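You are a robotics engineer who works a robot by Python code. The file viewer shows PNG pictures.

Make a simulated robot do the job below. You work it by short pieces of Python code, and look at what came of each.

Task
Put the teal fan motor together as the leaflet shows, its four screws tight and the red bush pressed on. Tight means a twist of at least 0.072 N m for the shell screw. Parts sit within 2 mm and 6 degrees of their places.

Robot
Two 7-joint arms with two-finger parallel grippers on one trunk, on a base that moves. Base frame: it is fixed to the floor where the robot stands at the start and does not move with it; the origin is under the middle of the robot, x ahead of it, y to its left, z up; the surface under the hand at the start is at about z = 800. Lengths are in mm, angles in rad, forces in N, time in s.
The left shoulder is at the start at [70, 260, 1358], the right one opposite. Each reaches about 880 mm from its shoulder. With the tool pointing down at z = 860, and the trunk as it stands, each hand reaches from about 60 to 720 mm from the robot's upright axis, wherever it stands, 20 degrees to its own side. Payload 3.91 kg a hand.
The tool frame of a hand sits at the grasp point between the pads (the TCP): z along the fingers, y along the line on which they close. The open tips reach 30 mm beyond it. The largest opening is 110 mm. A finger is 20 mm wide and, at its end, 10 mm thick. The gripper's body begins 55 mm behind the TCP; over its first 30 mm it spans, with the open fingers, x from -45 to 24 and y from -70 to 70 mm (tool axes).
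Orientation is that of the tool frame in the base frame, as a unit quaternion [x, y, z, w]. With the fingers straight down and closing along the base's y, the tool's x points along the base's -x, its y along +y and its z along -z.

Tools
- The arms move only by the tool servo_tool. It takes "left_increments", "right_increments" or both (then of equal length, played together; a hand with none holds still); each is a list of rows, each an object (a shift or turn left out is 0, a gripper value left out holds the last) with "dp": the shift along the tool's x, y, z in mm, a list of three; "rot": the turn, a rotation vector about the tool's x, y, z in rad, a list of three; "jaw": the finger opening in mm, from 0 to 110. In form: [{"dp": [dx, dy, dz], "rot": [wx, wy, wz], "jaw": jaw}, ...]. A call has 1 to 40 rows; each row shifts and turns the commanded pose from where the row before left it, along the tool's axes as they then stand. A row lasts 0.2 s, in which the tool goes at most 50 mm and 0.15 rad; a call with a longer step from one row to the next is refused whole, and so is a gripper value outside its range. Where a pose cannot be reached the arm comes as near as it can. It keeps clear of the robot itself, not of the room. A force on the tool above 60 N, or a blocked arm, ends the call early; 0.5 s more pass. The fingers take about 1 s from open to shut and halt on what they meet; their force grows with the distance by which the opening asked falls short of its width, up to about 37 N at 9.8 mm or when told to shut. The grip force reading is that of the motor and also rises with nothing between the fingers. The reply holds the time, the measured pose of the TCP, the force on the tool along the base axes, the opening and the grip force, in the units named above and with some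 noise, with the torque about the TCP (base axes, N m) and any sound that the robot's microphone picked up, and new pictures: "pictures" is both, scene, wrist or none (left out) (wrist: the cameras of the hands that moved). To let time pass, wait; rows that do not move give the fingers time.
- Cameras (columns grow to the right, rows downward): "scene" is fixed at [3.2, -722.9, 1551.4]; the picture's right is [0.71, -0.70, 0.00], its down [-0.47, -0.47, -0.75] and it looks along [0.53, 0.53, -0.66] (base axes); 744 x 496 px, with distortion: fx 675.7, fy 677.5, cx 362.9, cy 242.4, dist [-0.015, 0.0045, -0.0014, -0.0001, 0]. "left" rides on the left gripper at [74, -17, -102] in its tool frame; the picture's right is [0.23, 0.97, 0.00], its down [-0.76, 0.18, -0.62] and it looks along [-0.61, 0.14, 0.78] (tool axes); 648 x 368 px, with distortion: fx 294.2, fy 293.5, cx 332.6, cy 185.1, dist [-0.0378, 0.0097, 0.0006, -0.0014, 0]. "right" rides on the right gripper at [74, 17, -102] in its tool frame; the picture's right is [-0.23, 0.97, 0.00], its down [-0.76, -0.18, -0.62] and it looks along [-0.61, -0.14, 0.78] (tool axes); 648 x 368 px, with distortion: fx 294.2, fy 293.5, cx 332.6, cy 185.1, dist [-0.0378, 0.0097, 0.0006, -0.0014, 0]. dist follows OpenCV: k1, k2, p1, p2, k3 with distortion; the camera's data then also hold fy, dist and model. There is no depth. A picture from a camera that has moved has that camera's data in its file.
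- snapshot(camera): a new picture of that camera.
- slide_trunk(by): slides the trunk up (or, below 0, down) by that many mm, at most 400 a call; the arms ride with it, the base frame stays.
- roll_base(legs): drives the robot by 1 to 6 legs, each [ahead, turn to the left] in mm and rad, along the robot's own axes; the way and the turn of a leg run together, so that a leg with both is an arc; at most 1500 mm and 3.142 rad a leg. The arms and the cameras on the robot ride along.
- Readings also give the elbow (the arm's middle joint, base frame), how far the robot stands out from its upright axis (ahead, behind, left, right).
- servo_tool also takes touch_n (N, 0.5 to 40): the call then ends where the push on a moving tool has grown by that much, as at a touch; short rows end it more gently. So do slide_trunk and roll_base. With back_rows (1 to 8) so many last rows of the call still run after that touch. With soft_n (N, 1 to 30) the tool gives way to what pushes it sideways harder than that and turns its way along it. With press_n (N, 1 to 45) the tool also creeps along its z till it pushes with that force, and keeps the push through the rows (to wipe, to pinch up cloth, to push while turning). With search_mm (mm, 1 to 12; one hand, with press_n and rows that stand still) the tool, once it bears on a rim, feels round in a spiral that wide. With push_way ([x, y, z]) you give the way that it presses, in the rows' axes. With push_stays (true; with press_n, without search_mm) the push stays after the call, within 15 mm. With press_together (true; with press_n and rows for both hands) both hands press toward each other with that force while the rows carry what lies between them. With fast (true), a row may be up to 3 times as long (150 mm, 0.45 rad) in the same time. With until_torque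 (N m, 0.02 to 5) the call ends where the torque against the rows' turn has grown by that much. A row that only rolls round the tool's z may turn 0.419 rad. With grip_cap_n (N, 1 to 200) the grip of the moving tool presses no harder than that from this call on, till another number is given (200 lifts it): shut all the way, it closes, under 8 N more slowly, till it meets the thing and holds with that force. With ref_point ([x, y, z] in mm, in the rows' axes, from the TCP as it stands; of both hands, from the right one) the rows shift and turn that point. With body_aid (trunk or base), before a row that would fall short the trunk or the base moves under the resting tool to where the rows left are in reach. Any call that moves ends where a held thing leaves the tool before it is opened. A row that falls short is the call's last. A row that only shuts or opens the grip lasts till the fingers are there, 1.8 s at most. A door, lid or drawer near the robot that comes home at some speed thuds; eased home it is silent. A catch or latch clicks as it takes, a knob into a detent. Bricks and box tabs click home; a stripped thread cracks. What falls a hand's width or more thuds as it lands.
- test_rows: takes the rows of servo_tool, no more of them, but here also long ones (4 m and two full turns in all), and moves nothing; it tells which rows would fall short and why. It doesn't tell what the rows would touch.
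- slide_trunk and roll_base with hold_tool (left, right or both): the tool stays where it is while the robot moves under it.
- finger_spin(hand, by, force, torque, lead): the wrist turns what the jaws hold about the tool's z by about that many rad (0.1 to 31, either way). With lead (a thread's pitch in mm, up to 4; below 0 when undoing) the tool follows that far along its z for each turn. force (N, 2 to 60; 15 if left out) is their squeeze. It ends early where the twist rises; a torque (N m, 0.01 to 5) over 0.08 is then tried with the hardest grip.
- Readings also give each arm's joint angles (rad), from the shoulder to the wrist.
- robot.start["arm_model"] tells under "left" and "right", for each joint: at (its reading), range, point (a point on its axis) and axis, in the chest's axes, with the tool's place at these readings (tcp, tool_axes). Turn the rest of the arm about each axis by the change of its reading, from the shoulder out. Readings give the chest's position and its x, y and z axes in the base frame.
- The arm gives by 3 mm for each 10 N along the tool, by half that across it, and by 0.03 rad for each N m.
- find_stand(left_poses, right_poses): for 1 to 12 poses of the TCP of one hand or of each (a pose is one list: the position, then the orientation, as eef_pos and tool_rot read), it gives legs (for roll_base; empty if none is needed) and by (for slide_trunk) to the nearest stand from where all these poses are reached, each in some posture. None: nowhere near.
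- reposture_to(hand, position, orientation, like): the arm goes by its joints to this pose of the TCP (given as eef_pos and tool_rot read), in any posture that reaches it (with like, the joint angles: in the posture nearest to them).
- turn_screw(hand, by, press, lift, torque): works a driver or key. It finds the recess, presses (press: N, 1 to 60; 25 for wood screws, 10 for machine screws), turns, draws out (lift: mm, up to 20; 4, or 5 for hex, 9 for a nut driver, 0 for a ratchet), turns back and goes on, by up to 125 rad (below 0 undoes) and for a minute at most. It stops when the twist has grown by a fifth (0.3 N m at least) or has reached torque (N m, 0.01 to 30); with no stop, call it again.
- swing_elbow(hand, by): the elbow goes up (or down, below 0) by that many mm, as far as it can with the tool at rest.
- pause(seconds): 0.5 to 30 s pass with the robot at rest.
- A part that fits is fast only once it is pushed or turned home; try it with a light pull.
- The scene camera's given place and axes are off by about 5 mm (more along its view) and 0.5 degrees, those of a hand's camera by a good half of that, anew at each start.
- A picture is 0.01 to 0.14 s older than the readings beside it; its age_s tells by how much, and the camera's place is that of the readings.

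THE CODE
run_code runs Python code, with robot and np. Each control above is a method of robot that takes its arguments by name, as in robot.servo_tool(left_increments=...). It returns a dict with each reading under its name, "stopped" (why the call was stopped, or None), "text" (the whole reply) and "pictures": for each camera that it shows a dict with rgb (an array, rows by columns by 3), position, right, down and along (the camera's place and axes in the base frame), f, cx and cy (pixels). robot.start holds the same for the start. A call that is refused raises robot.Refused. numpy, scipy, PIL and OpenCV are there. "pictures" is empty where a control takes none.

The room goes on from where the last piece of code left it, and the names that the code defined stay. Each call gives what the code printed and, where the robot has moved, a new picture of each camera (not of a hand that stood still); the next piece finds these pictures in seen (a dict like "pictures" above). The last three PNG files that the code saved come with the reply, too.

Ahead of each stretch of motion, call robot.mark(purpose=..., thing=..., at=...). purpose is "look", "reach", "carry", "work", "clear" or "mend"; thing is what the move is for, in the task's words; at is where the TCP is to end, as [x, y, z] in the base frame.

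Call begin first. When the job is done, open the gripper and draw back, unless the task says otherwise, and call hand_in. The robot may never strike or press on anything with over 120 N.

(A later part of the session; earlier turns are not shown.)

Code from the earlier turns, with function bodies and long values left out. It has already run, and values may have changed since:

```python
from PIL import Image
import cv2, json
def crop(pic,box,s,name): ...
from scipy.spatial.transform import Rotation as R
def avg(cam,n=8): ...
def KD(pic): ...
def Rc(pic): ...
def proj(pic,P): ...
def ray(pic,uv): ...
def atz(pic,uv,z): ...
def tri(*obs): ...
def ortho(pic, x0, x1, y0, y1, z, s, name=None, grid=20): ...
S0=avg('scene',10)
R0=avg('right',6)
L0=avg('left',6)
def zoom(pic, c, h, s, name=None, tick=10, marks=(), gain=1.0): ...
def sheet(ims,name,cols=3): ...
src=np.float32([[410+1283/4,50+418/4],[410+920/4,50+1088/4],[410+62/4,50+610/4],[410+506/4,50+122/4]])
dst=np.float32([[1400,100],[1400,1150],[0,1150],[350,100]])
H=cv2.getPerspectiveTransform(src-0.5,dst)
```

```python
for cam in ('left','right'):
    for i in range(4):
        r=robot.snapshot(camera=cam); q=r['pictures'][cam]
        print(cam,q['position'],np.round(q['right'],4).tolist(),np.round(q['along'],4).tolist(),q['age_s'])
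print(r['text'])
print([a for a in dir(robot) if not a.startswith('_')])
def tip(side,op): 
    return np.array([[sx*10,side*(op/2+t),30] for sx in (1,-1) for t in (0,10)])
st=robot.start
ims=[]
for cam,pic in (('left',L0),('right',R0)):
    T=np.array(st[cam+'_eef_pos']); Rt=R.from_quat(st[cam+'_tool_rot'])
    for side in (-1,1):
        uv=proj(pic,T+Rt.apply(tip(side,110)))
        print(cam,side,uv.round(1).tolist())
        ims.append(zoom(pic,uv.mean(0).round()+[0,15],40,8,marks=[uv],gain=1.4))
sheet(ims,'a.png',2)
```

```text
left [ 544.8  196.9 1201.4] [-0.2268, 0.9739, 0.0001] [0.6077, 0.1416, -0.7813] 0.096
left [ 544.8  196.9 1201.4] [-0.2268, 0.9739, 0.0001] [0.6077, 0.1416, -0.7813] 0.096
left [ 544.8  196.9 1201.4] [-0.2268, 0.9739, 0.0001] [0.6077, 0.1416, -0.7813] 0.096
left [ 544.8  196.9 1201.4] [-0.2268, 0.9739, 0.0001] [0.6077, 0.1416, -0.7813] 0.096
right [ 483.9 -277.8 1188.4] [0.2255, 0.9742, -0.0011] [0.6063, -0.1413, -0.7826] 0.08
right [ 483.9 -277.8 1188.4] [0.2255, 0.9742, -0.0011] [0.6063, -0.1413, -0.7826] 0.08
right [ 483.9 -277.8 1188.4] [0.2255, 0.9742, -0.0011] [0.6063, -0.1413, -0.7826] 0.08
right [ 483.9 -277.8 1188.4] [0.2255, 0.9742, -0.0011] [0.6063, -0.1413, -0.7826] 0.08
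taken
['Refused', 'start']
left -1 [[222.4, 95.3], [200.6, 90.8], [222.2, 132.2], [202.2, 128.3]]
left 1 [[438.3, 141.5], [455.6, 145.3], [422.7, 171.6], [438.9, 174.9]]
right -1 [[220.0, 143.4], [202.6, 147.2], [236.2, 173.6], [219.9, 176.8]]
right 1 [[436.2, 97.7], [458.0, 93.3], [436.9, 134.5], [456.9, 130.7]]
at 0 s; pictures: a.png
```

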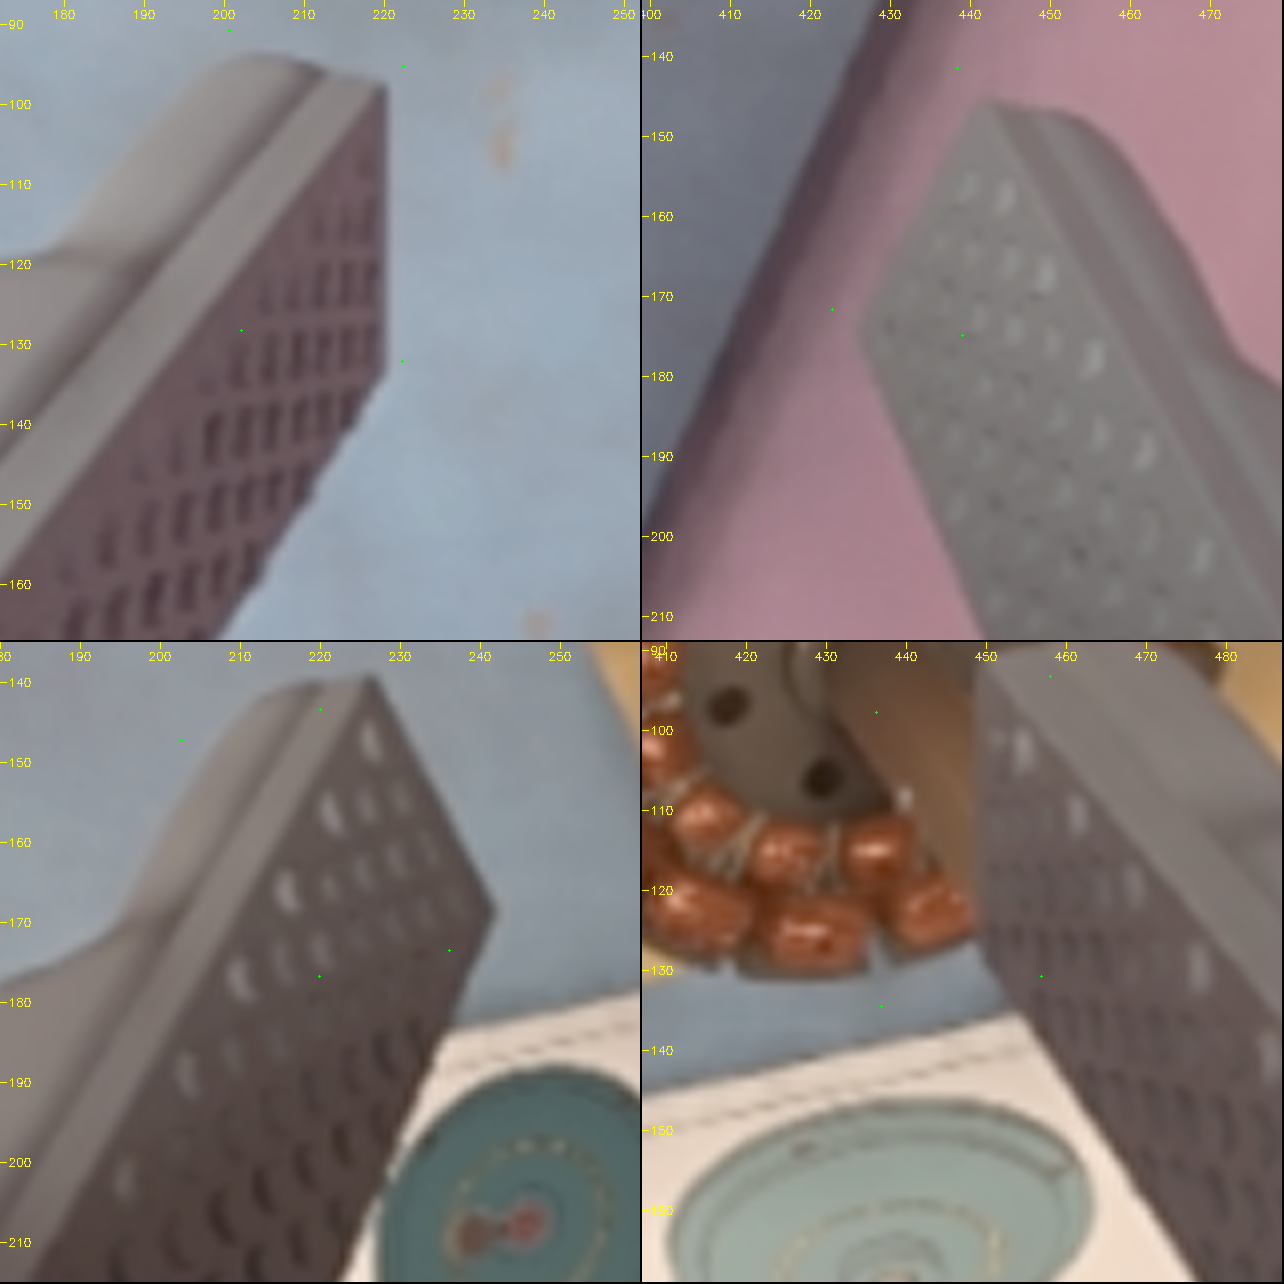

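```python
import time
state={k:v for k,v in robot.start.items() if k not in('pictures',)}
PICS={}   # name -> picture with readings
def keep(name,cam,pic=None):
    pic=dict(pic if pic is not None else robot.snapshot(camera=cam)['pictures'][cam]); pic['cam']=cam
    pic['st']={k:v for k,v in state.items() if k not in('text','arm_model','pictures')}
    PICS[name]=pic; return pic
keep('S0','scene',S0); keep('L0','left',L0); keep('R0','right',R0)
DOWN=R.from_quat([0,1,0,0])
def down(yaw): return R.from_euler('z',yaw,degrees=True)*DOWN
def pose(h): return np.array(state[h+'_eef_pos'],float),R.from_quat(state[h+'_tool_rot'])
def path_rows(p0,r0,wps,jaw0=None,step=35,rstep=0.12,n=None,blend=25,ease=True):
    """wps: list of (pos,rot,jaw); flowing path with rounded corners -> rows"""
    P=[np.array(p0,float)]+[np.array(w[0],float) for w in wps]
    Rs=[r0]
    for w in wps: Rs.append(w[1] if len(w)>1 and w[1] is not None else Rs[-1])
    J=[jaw0]+[(w[2] if len(w)>2 else None) for w in wps]
    cost=[max(np.linalg.norm(P[i+1]-P[i])/step,(Rs[i].inv()*Rs[i+1]).magnitude()/rstep,1e-6) for i in range(len(wps))]
    cs=np.r_[0,np.cumsum(cost)]; tot=cs[-1]
    def at(s):
        i=min(max(np.searchsorted(cs,s,side='right')-1,0),len(wps)-1); u=(s-cs[i])/cost[i]
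        p=P[i]+(P[i+1]-P[i])*u; r=Rs[i]*R.from_rotvec((Rs[i].inv()*Rs[i+1]).as_rotvec()*u)
        for k in range(1,len(wps)):
            b=min(blend/step,cost[k-1]/2,cost[k]/2)
            if b>0 and abs(s-cs[k])<b:
                t=(s-cs[k]+b)/(2*b); A=P[k]-(P[k]-P[k-1])*b/cost[k-1]; B=P[k]+(P[k+1]-P[k])*b/cost[k]
                p=(1-t)**2*A+2*t*(1-t)*P[k]+t*t*B
        return p,r,i,u
    if n is None: n=int(np.ceil(tot+(2 if ease and tot>1 else 0.0)))
    n=max(n,1)
    w=np.ones(n)
    if ease and n>=5: w[0]=w[-1]=0.3; w[1]=w[-2]=0.7
    elif ease and n>=3: w[0]=w[-1]=0.55
    ss=np.cumsum(w)/w.sum()*tot
    rows=[]; pp,rr=P[0],r0
    for s in ss:
        p,r,i,u=at(min(s,tot))
        row={'dp':[float(x) for x in rr.inv().apply(p-pp)],'rot':[float(x) for x in (rr.inv()*r).as_rotvec()]}
        if J[i+1] is not None: row['jaw']=float(J[i+1])
        rows.append(row); pp,rr=p,r
    return rows
LOG=[]
def upd(r,show=True,hands=('left','right')):
    for k,v in r.items():
        if k!='pictures': state[k]=v
    LOG.append({k:v for k,v in r.items() if k!='pictures'})
    if show: print(r['text'])
    return r
def brief(r,h):
    upd(r,False)
    p,q=pose(h); e=(q*DOWN.inv()).as_euler('xyz',degrees=True)
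    print('t=%.1f'%r['time_s'],h,p,'rpy',e,'F',r[h+'_force'],'M',r[h+'_moment'],'open',r[h+'_opening'],'grip',r[h+'_grasp_force'],'stop:',r['stopped'])
    std=('time_s','left_','right_','trunk travel','robot x','stands out','chest ')
    for l in r['text'].split('\n'):
        if not l.startswith(std): print('   >',l)
    return r
def test(h,wps,**k):
    p,q=pose(h); rows=path_rows(p,q,wps,**k)
    r=robot.test_rows(**{h+'_increments':rows}); print(len(rows),r['text']); return r
print('bearing1',atz(S0,(200.4,257.8),823),'bearing2',atz(S0,(347.8,212.5),823))
hs=atz(S0,[(280.6,204.8),(332.8,238.5),(272.9,279.1),(220.9,240.8)],862); print(hs,hs.mean(0))
test('left',[((375,25,990),down(-30),56)])
test('left',[((375,25,990),down(-30),56),((365,10,848),down(-34))])
test('left',[((375,25,990),down(-30),56),((460,-55,865),down(-34))])
```

```text
bearing1 [371.53  14.94 823.  ] bearing2 [615.97 -67.4  823.  ]
[[ 518.67  -10.6   862.  ]
 [ 522.72 -132.07  862.  ]
 [ 400.55 -136.3   862.  ]
 [ 396.43  -14.69  862.  ]] [459.59 -73.41 862.  ]
12 left hand would fall short: row 1, 2, 3, 4, 5, 6, 7, 8, 9, 10, 11, 12 (row 1: the arm would meet the robot's body; short by 7.0 mm and 0.017 rad; another posture of the arm reaches the last pose; with body_aid the robot looks for a place from which the rows are in reach)
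16 left hand would fall short: row 1, 2, 3, 4, 5, 6, 7, 8, 9, 10, 11 (row 1: the arm would meet the robot's body; short by 7.0 mm and 0.017 rad; another posture of the arm reaches the last pose; with body_aid the robot looks for a place from which the rows are in reach)
17 left hand would fall short: row 1, 2, 3, 4, 5, 6, 7, 8, 9, 10, 11, 16, 17 (row 1: the arm would meet the robot's body; short by 7.0 mm and 0.017 rad; another posture of the arm reaches the last pose; with body_aid the robot looks for a place from which the rows are in reach)
at 0 s; pictures: scene
```

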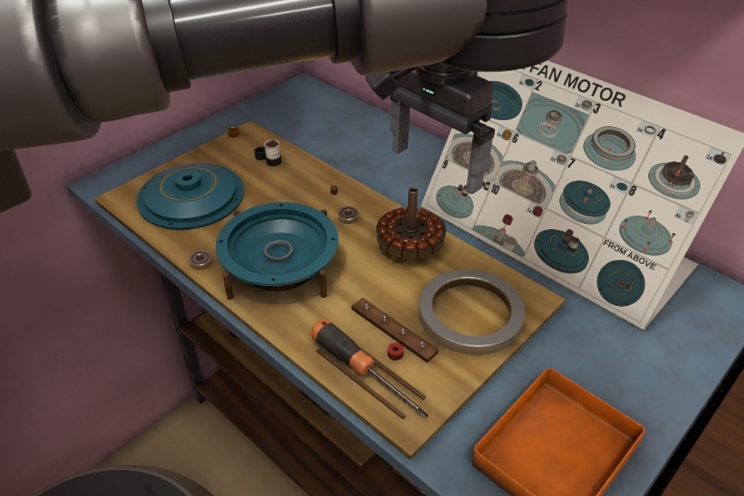

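```python
AM=robot.start['arm_model']
def rod(a,t):
    K=np.array([[0,-a[2],a[1]],[a[2],0,-a[0]],[-a[1],a[0],0]]); return np.eye(3)+np.sin(t)*K+(1-np.cos(t))*K@K
ARM={}
for h in AM:
    m=AM[h]; ax=np.array(m['axis']); ax/=np.linalg.norm(ax,axis=1)[:,None]
    ARM[h]=dict(at=np.array(m['at']),rng=np.array(m['range']),pt=np.array(m['point']),ax=ax,tcp=np.array(m['tcp']),Rt=R.from_matrix(np.array(m['tool_axes']).T).as_matrix())
def fk(h,q,chest=None,full=False):
    m=ARM[h]; Rm=np.eye(3); t=np.array(state['chest position'] if chest is None else chest,float); pts=[]; axs=[]
    for i in range(7):
        pts.append(Rm@m['pt'][i]+t); axs.append(Rm@m['ax'][i])
        Ri=rod(m['ax'][i],q[i]-m['at'][i]); t=t+Rm@(m['pt'][i]-Ri@m['pt'][i]); Rm=Rm@Ri
    p=Rm@m['tcp']+t; Rr=Rm@m['Rt']
    return (p,Rr,np.array(pts),np.array(axs)) if full else (p,Rr)
def ik(h,p,rot,q0,chest=None,wc=0.0,it=60):
    m=ARM[h]; q=np.array(q0,float); Rd=rot.as_matrix(); lo,hi=m['rng'].T; mid=(lo+hi)/2; half=(hi-lo)/2
    for k in range(it):
        pp,Rr,pts,axs=fk(h,q,chest,True)
        e=np.r_[(p-pp)/300,R.from_matrix(Rd@Rr.T).as_rotvec()]
        J=np.vstack([np.cross(axs,pp-pts).T/300,axs.T])
        Ji=J.T@np.linalg.inv(J@J.T+1e-4*np.eye(6))
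        dq=Ji@e
        if wc and k<it-8: 
            u=(q-mid)/half; dq+=(np.eye(7)-Ji@J)@(-wc*u**5/half)
        s=np.abs(dq).max(); dq*=min(1,0.35/max(s,1e-9)); q=np.clip(q+dq,lo,hi)
        if not wc and np.linalg.norm(e)<1e-5: break
    pp,Rr,pts,axs=fk(h,q,chest,True)
    err=np.linalg.norm(p-pp)+300*R.from_matrix(Rd@Rr.T).magnitude()
    return q,err,np.min(np.minimum(q-lo,hi-q)),pts[3]
def families(h,p,rot,chest=None,N=30,seed=0):
    rg=np.random.default_rng(seed); lo,hi=ARM[h]['rng'].T; out=[]
    for i in range(N):
        q,err,mg,el=ik(h,np.array(p,float),rot,rg.uniform(lo,hi),chest,wc=0.5,it=70)
        if err<1 and not any(np.abs(q-o[0]).max()<0.4 for o in out): out.append((q,mg,el))
    for q,mg,el in sorted(out,key=lambda o:-o[1]): print('  ',q,'margin %.2f'%mg,'elbow',el.round())
    return out
for h,p,y in [('left',(371,15,850),-30),('left',(460,-73,870),-30),('left',(633,280,850),0),('left',(460,-73,950),0),('right',(590,-355,850),0),('right',(640,-175,900),0),('right',(460,-73,900),0)]:
    print(h,p,y); families(h,p,down(y))
```

```text
left (371, 15, 850) -30
   [ 1.17 -0.   -1.95  1.6  -1.2  -0.41  2.65] margin 0.26 elbow [ 414.  230. 1200.]
   [ 0.12 -0.07 -0.73  1.7   0.12 -1.84  0.09] margin 0.16 elbow [139. 215. 987.]
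left (460, -73, 870) -30
   [ 1.18 -0.25 -1.82  1.01 -1.24 -0.24  2.32] margin 0.15 elbow [ 400.  139. 1215.]
   [ 0.4  -0.31 -0.77  1.24  0.43 -1.75 -0.14] margin 0.10 elbow [ 229.  126. 1040.]
   [ 0.38 -0.32 -0.58  1.26 -0.21 -1.75  0.34] margin 0.09 elbow [ 225.  127. 1038.]
left (633, 280, 850) 0
   [ 0.78  0.15 -0.06  0.67 -0.89 -1.38  0.82] margin 0.55 elbow [ 355.  314. 1113.]
   [ 1.22  0.19 -1.89  0.49 -1.08  0.15  1.96] margin 0.38 elbow [ 421.  304. 1219.]
   [ 0.72 -0.05  0.02  0.79  0.66 -1.48 -0.64] margin 0.35 elbow [ 342.  241. 1093.]
   [ 1.21 -0.12  1.83  0.44  1.11  0.1  -1.97] margin 0.28 elbow [ 422.  245. 1216.]
   [ 0.91 -0.15  0.38  0.5   1.08 -1.13 -1.17] margin 0.25 elbow [ 384.  217. 1149.]
left (460, -73, 950) 0
   [ 0.47 -0.28 -0.81  1.44  0.39 -1.99  0.47] margin 0.02 elbow [ 251.  133. 1050.]
   [ 1.59 -0.31 -2.21  1.35 -0.94  0.15 -3.  ] margin 0.00 elbow [ 423.  121. 1348.]
right (590, -355, 850) 0
   [ 0.59  0.16  0.26  0.98 -0.87 -1.6   0.56] margin 0.41 elbow [ 302. -327. 1065.]
   [ 1.19  0.5  -1.73  0.88 -1.1  -0.04  1.96] margin 0.37 elbow [ 390. -413. 1224.]
   [ 1.2  -0.16  1.75  0.85  1.15 -0.12 -2.26] margin 0.24 elbow [ 420. -228. 1215.]
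right (640, -175, 900) 0
   [ 0.83 -0.02 -0.04  0.74 -1.   -1.55  1.04] margin 0.38 elbow [ 369. -251. 1124.]
   [ 0.7  -0.11 -0.2   0.95  0.43 -1.67 -0.2 ] margin 0.29 elbow [ 336. -211. 1092.]
   [ 1.31  0.06 -1.87  0.59 -1.18  0.11  2.16] margin 0.29 elbow [ 434. -253. 1252.]
   [ 1.31 -0.35  1.84  0.61  1.16  0.14 -1.9 ] margin 0.05 elbow [ 421. -159. 1255.]
right (460, -73, 900) 0
   [ 0.29 -0.06 -0.58  1.67  0.3  -1.96  0.29] margin 0.04 elbow [ 203. -221. 1004.]
   [ 1.31  0.16 -1.89  1.56 -1.21 -0.25  2.97] margin 0.03 elbow [ 433. -289. 1251.]
at 0 s; pictures: none, as the robot has not moved
```

```python
def best(h,p,rot,chest=None,seeds=None):
    seeds=seeds or [[1.3,0.2,-1.85,1.3,-1.2,-0.1,2.3],[1.3,0.2,-1.85,1.3,-1.2,-0.1,0],[1.3,0.2,-1.85,1.3,-1.2,-0.1,-2.3]]
    b=None
    for s in seeds:
        q,err,mg,el=ik(h,np.array(p,float),rot,s,chest,wc=0.5,it=45)
        if err<1 and (b is None or mg>b[1]): b=(q,mg,el)
    return b
keys=[('left',(371,15,850)),('left',(460,-73,870)),('left',(460,-73,1020)),('left',(633,280,850)),('left',(450,170,880)),('right',(590,-355,850)),('right',(640,-175,930)),('right',(460,-73,900)),('right',(460,-73,1020)),('right',(480,-290,850)),('right',(400,-12,1065)),('right',(520,-12,1065))]
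for cz in (1420,1358,1280):
    print('chest',cz)
    for h,p in keys:
        s=''
        for y in ((-30,-70) if h=='left' else (20,60)):
            b=best(h,p,down(y),(0,0,cz),[[1.3,0.2,-1.85,1.3,-1.2,-0.1,2.0]])
            s+=' | yaw %d '%y+('none' if b is None else '%s m%.2f'%(b[0],b[1]))
        print(' ',h,p,s)
```

```text
chest 1420
  left (371, 15, 850)  | yaw -30 [ 0.95  0.02 -1.8   1.37 -1.19 -0.56  2.36] m0.27 | yaw -70 [ 1.    0.01 -1.88  1.38 -1.15 -0.51  1.71] m0.32
  left (460, -73, 870)  | yaw -30 [ 0.93 -0.27 -1.46  0.68 -1.21 -0.59  1.86] m0.13 | yaw -70 [ 0.98 -0.29 -1.62  0.7  -1.19 -0.45  1.27] m0.12
  left (460, -73, 1020)  | yaw -30 [ 1.45 -0.23 -1.93  1.3  -1.22 -0.02  2.6 ] m0.17 | yaw -70 [ 1.49 -0.24 -1.98  1.31 -1.17  0.02  1.93] m0.16
  left (633, 280, 850)  | yaw -30 none | yaw -70 none
  left (450, 170, 880)  | yaw -30 [ 1.11  0.38 -1.83  1.5  -1.1  -0.4   2.13] m0.37 | yaw -70 [ 1.13  0.37 -1.88  1.51 -1.07 -0.38  1.45] m0.40
  right (590, -355, 850)  | yaw 20 [ 1.08  0.34 -1.78  0.51 -0.99  0.08  1.47] m0.48 | yaw 60 [ 1.09  0.34 -1.82  0.53 -0.97  0.1   0.8 ] m0.49
  right (640, -175, 930)  | yaw 20 [ 1.28 -0.02 -2.12  0.47 -1.04  0.31  1.88] m0.38 | yaw 60 [ 1.28 -0.01 -2.14  0.49 -1.03  0.33  1.21] m0.39
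  right (460, -73, 900)  | yaw 20 [ 1.16  0.14 -1.84  1.38 -1.17 -0.34  2.45] m0.30 | yaw 60 [ 1.19  0.13 -1.92  1.39 -1.11 -0.3   1.78] m0.35
  right (460, -73, 1020)  | yaw 20 [ 1.5   0.14 -1.98  1.71 -1.16 -0.12  2.78] m0.22 | yaw 60 [ 1.54  0.13 -2.04  1.72 -1.11 -0.1   2.1 ] m0.36
  right (480, -290, 850)  | yaw 20 [ 0.99  0.58 -1.66  1.32 -1.03 -0.36  1.88] m0.43 | yaw 60 [ 1.02  0.58 -1.72  1.32 -1.   -0.33  1.21] m0.46
  right (400, -12, 1065)  | yaw 20 none | yaw 60 [ 1.65 -0.04 -2.02  1.88 -1.12 -0.06  2.41] m0.35
  right (520, -12, 1065)  | yaw 20 [ 1.59 -0.03 -1.96  1.4  -1.19  0.09  2.66] m0.28 | yaw 60 [ 1.62 -0.04 -2.02  1.41 -1.13  0.12  1.99] m0.34
chest 1358
  left (371, 15, 850)  | yaw -30 [ 1.17 -0.   -1.95  1.6  -1.2  -0.41  2.65] m0.26 | yaw -70 [ 1.2  -0.02 -2.01  1.61 -1.15 -0.38  1.98] m0.31
  left (460, -73, 870)  | yaw -30 [ 1.18 -0.25 -1.82  1.01 -1.24 -0.24  2.31] m0.15 | yaw -70 [ 1.22 -0.26 -1.89  1.03 -1.2  -0.18  1.66] m0.14
  left (460, -73, 1020)  | yaw -30 [ 1.63 -0.23 -1.94  1.43 -1.2   0.11  2.71] m0.17 | yaw -70 [ 1.66 -0.24 -1.99  1.44 -1.15  0.14  2.04] m0.16
  left (633, 280, 850)  | yaw -30 [ 1.23  0.19 -1.95  0.52 -1.06  0.19  1.49] m0.41 | yaw -70 [ 1.24  0.19 -1.97  0.53 -1.04  0.21  0.81] m0.42
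  left (450, 170, 880)  | yaw -30 [ 1.3   0.39 -1.95  1.69 -1.12 -0.31  2.33] m0.35 | yaw -70 [ 1.32  0.38 -1.99  1.7  -1.09 -0.29  1.64] m0.38
  right (590, -355, 850)  | yaw 20 [ 1.2   0.49 -1.77  0.88 -1.08 -0.02  1.64] m0.39 | yaw 60 [ 1.22  0.49 -1.81  0.89 -1.06  0.    0.96] m0.41
  right (640, -175, 930)  | yaw 20 [ 1.4   0.11 -1.95  0.76 -1.17  0.16  1.94] m0.30 | yaw 60 [ 1.41  0.11 -2.    0.78 -1.14  0.2   1.28] m0.33
  right (460, -73, 900)  | yaw 20 [ 1.34  0.14 -1.94  1.57 -1.17 -0.23  2.64] m0.30 | yaw 60 [ 1.38  0.13 -2.    1.58 -1.12 -0.2   1.97] m0.35
  right (460, -73, 1020)  | yaw 20 [ 1.67  0.14 -2.    1.82 -1.15 -0.    2.88] m0.13 | yaw 60 [ 1.7   0.13 -2.04  1.83 -1.1   0.01  2.19] m0.37
  right (480, -290, 850)  | yaw 20 [ 1.18  0.64 -1.81  1.53 -1.08 -0.29  2.08] m0.38 | yaw 60 [ 1.2   0.63 -1.85  1.53 -1.06 -0.28  1.39] m0.41
  right (400, -12, 1065)  | yaw 20 none | yaw 60 [ 1.81 -0.03 -1.98  1.97 -1.09  0.07  2.49] m0.37
  right (520, -12, 1065)  | yaw 20 [ 1.75 -0.02 -1.98  1.49 -1.18  0.21  2.74] m0.26 | yaw 60 [ 1.78 -0.04 -2.03  1.5  -1.12  0.24  2.07] m0.35
chest 1280
  left (371, 15, 850)  | yaw -30 [ 1.41 -0.03 -2.01  1.82 -1.19 -0.26  2.89] m0.12 | yaw -70 [ 1.44 -0.05 -2.05  1.83 -1.14 -0.24  2.2 ] m0.33
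  left (460, -73, 870)  | yaw -30 [ 1.43 -0.24 -1.93  1.27 -1.22 -0.04  2.57] m0.17 | yaw -70 [ 1.46 -0.25 -1.98  1.29 -1.18 -0.    1.9 ] m0.16
  left (460, -73, 1020)  | yaw -30 [ 1.83 -0.22 -1.92  1.52 -1.18  0.27  2.79] m0.19 | yaw -70 [ 1.86 -0.23 -1.97  1.53 -1.12  0.3   2.12] m0.18
  left (633, 280, 850)  | yaw -30 [ 1.41  0.34 -1.95  0.9  -1.13  0.14  1.67] m0.33 | yaw -70 [ 1.42  0.33 -1.98  0.9  -1.12  0.16  0.99] m0.35
  left (450, 170, 880)  | yaw -30 [ 1.53  0.39 -2.03  1.88 -1.12 -0.18  2.51] m0.34 | yaw -70 [ 1.54  0.38 -2.06  1.89 -1.1  -0.17  1.82] m0.37
  right (590, -355, 850)  | yaw 20 [ 1.41  0.58 -1.92  1.16 -1.12  0.05  1.83] m0.35 | yaw 60 [ 1.42  0.58 -1.94  1.16 -1.1   0.06  1.15] m0.36
  right (640, -175, 930)  | yaw 20 [ 1.59  0.16 -2.05  1.   -1.17  0.27  2.11] m0.29 | yaw 60 [ 1.61  0.16 -2.09  1.02 -1.14  0.29  1.44] m0.32
  right (460, -73, 900)  | yaw 20 [ 1.56  0.14 -1.99  1.75 -1.16 -0.08  2.81] m0.19 | yaw 60 [ 1.59  0.13 -2.04  1.76 -1.11 -0.07  2.13] m0.36
  right (460, -73, 1020)  | yaw 20 [ 1.87  0.15 -1.98  1.91 -1.13  0.16  2.95] m0.05 | yaw 60 [ 1.9   0.14 -2.03  1.91 -1.08  0.17  2.26] m0.38
  right (480, -290, 850)  | yaw 20 [ 1.42  0.67 -1.95  1.74 -1.12 -0.19  2.27] m0.35 | yaw 60 [ 1.43  0.67 -1.98  1.74 -1.1  -0.19  1.58] m0.37
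  right (400, -12, 1065)  | yaw 20 none | yaw 60 [ 2.01 -0.01 -1.92  2.02 -1.07  0.25  2.53] m0.40
  right (520, -12, 1065)  | yaw 20 [ 1.93 -0.02 -1.98  1.54 -1.17  0.37  2.78] m0.22 | yaw 60 [ 1.96 -0.03 -2.03  1.55 -1.1   0.4   2.11] m0.36
at 0 s; pictures: none, as the robot has not moved
```

```python
def move(h,wps,pictures=None,show=True,kw={},**k):
    p,q=pose(h); rows=path_rows(p,q,wps,**k)
    a={h+'_increments':rows}; a.update(kw)
    if pictures: a['pictures']=pictures
    r=robot.servo_tool(**a)
    if show: brief(r,h)
    else: upd(r,False)
    return r
wps=[((598,-110,1040),down(15),56),((612,-70,975),down(20),56)]
r=test('right',wps)
if 'fall short' not in r['text']:
    robot.mark(purpose='reach',thing='first bearing',at=[612,-70,975])
    r=move('right',wps); print(r['text'])
    keep('R1','right'); keep('S1','scene')
    q=PICS['R1']; print(q['position'],q['right'],q['along'],q['age_s'])
    p,rt=pose('right'); print(rt.inv().apply(q['position']-p)); print(fk('right',state['right_joint angles'])[0])
```

```text
10 every row is in reach
t=2.5 right [611.2 -68.  976.5] rpy [ 0.04  0.23 19.7 ] F [0.8, 0.2, 0.1] M [-0.02, 0.0, 0.0] open 56.2 grip 0.1 stop: None
   > right joints allow a turn about the tool's z of: [1.047, -5.585]
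time_s: 2.5
left_eef_pos: [617.9, 213.5, 1097.5]
left_tool_rot: [0.0, 1.0, 0.0, 0.001]
left_force: [-1.7, 0.4, 0.7]
left_moment: [0.02, 0.0, 0.01]
left_opening: 109.7
left_grasp_force: 0.1
left_joint angles: [1.941, -0.41, 2.409, 1.37, 0.955, 0.461, -2.532]
left_elbow: [410.6, 128.2, 1464.2]
right_eef_pos: [611.2, -68.0, 976.5]
right_tool_rot: [-0.171, 0.985, 0.0, -0.002]
right_force: [0.8, 0.2, 0.1]
right_moment: [-0.02, 0.0, 0.0]
right_opening: 56.2
right_grasp_force: 0.1
right_joint angles: [1.545, -0.051, -2.1, 0.96, -1.115, 0.272, 2.307]
right_elbow: [446.5, -212.5, 1331.9]
right joints allow a turn about the tool's z of: [1.047, -5.585]
trunk travel left (down, up): [-868.0, 72.0]
robot x, y, heading: [-1.0, 1.3, -0.0]
stands out: [671.0, 284.0, 335.0, 324.0]
chest position: [0.2, -0.5, 1356.9]
chest axes: [[1.0, 0.0, -0.0001], [0.0, 1.0, 0.0], [0.0001, 0.0, 1.0]]
[ 538.4  -75.4 1079.6] [-0.11  0.99  0.  ] [ 0.62  0.07 -0.78] 0.088
[  71.44   17.64 -102.81]
[612.12 -68.35 976.26]
at 3 s; pictures: scene, right
```

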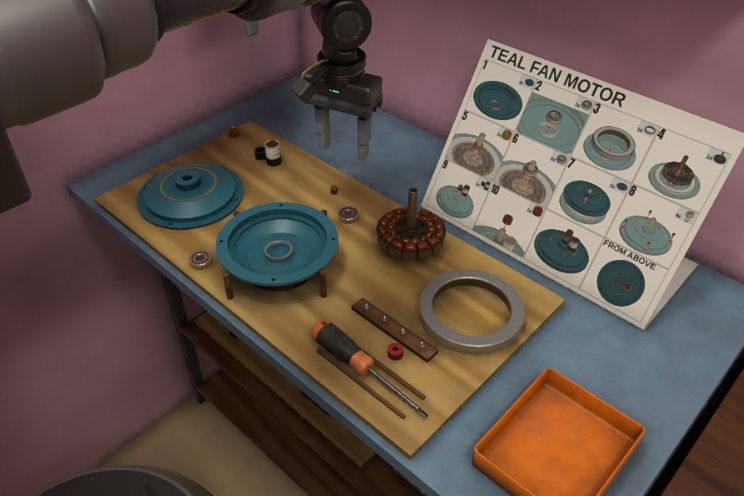

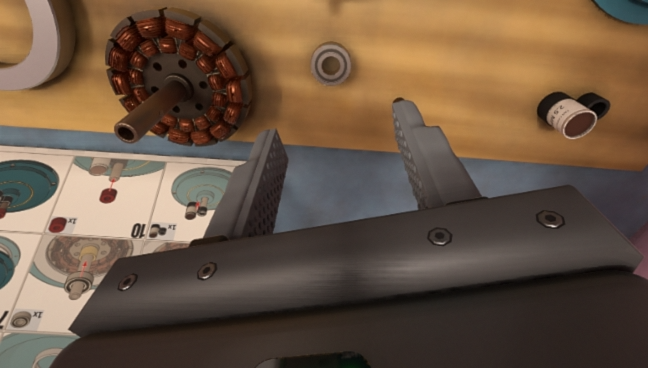

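```python
S1=PICS['S1']; R1=PICS['R1']
src=np.float32([[410+1283/4,50+418/4],[410+920/4,50+1088/4],[410+62/4,50+610/4],[410+506/4,50+122/4]])
dst=np.float32([[1400,100],[1400,1050],[0,1050],[350,100]])
H=cv2.getPerspectiveTransform(src-0.5,dst)
Image.fromarray(cv2.warpPerspective(S1['rgb'],H,(1420,1070),flags=cv2.INTER_CUBIC)).save('a.png')
sheet([zoom(R1,(175,85),(85,85),4),zoom(R1,(331,64),34,10),zoom(R1,(570,112),(45,45),7.5),zoom(R1,(120,240),(120,100),2.9,tick=20)],'b.png',2)
sheet([zoom(R1,(280,145),30,10,gain=1.4),zoom(R1,(400,118),30,10,gain=1.4),zoom(S1,(342,130),(40,40),7.5,gain=1.4)],'c.png',2)
```

```text
at 3 s; pictures: a.png, b.png, c.png
```

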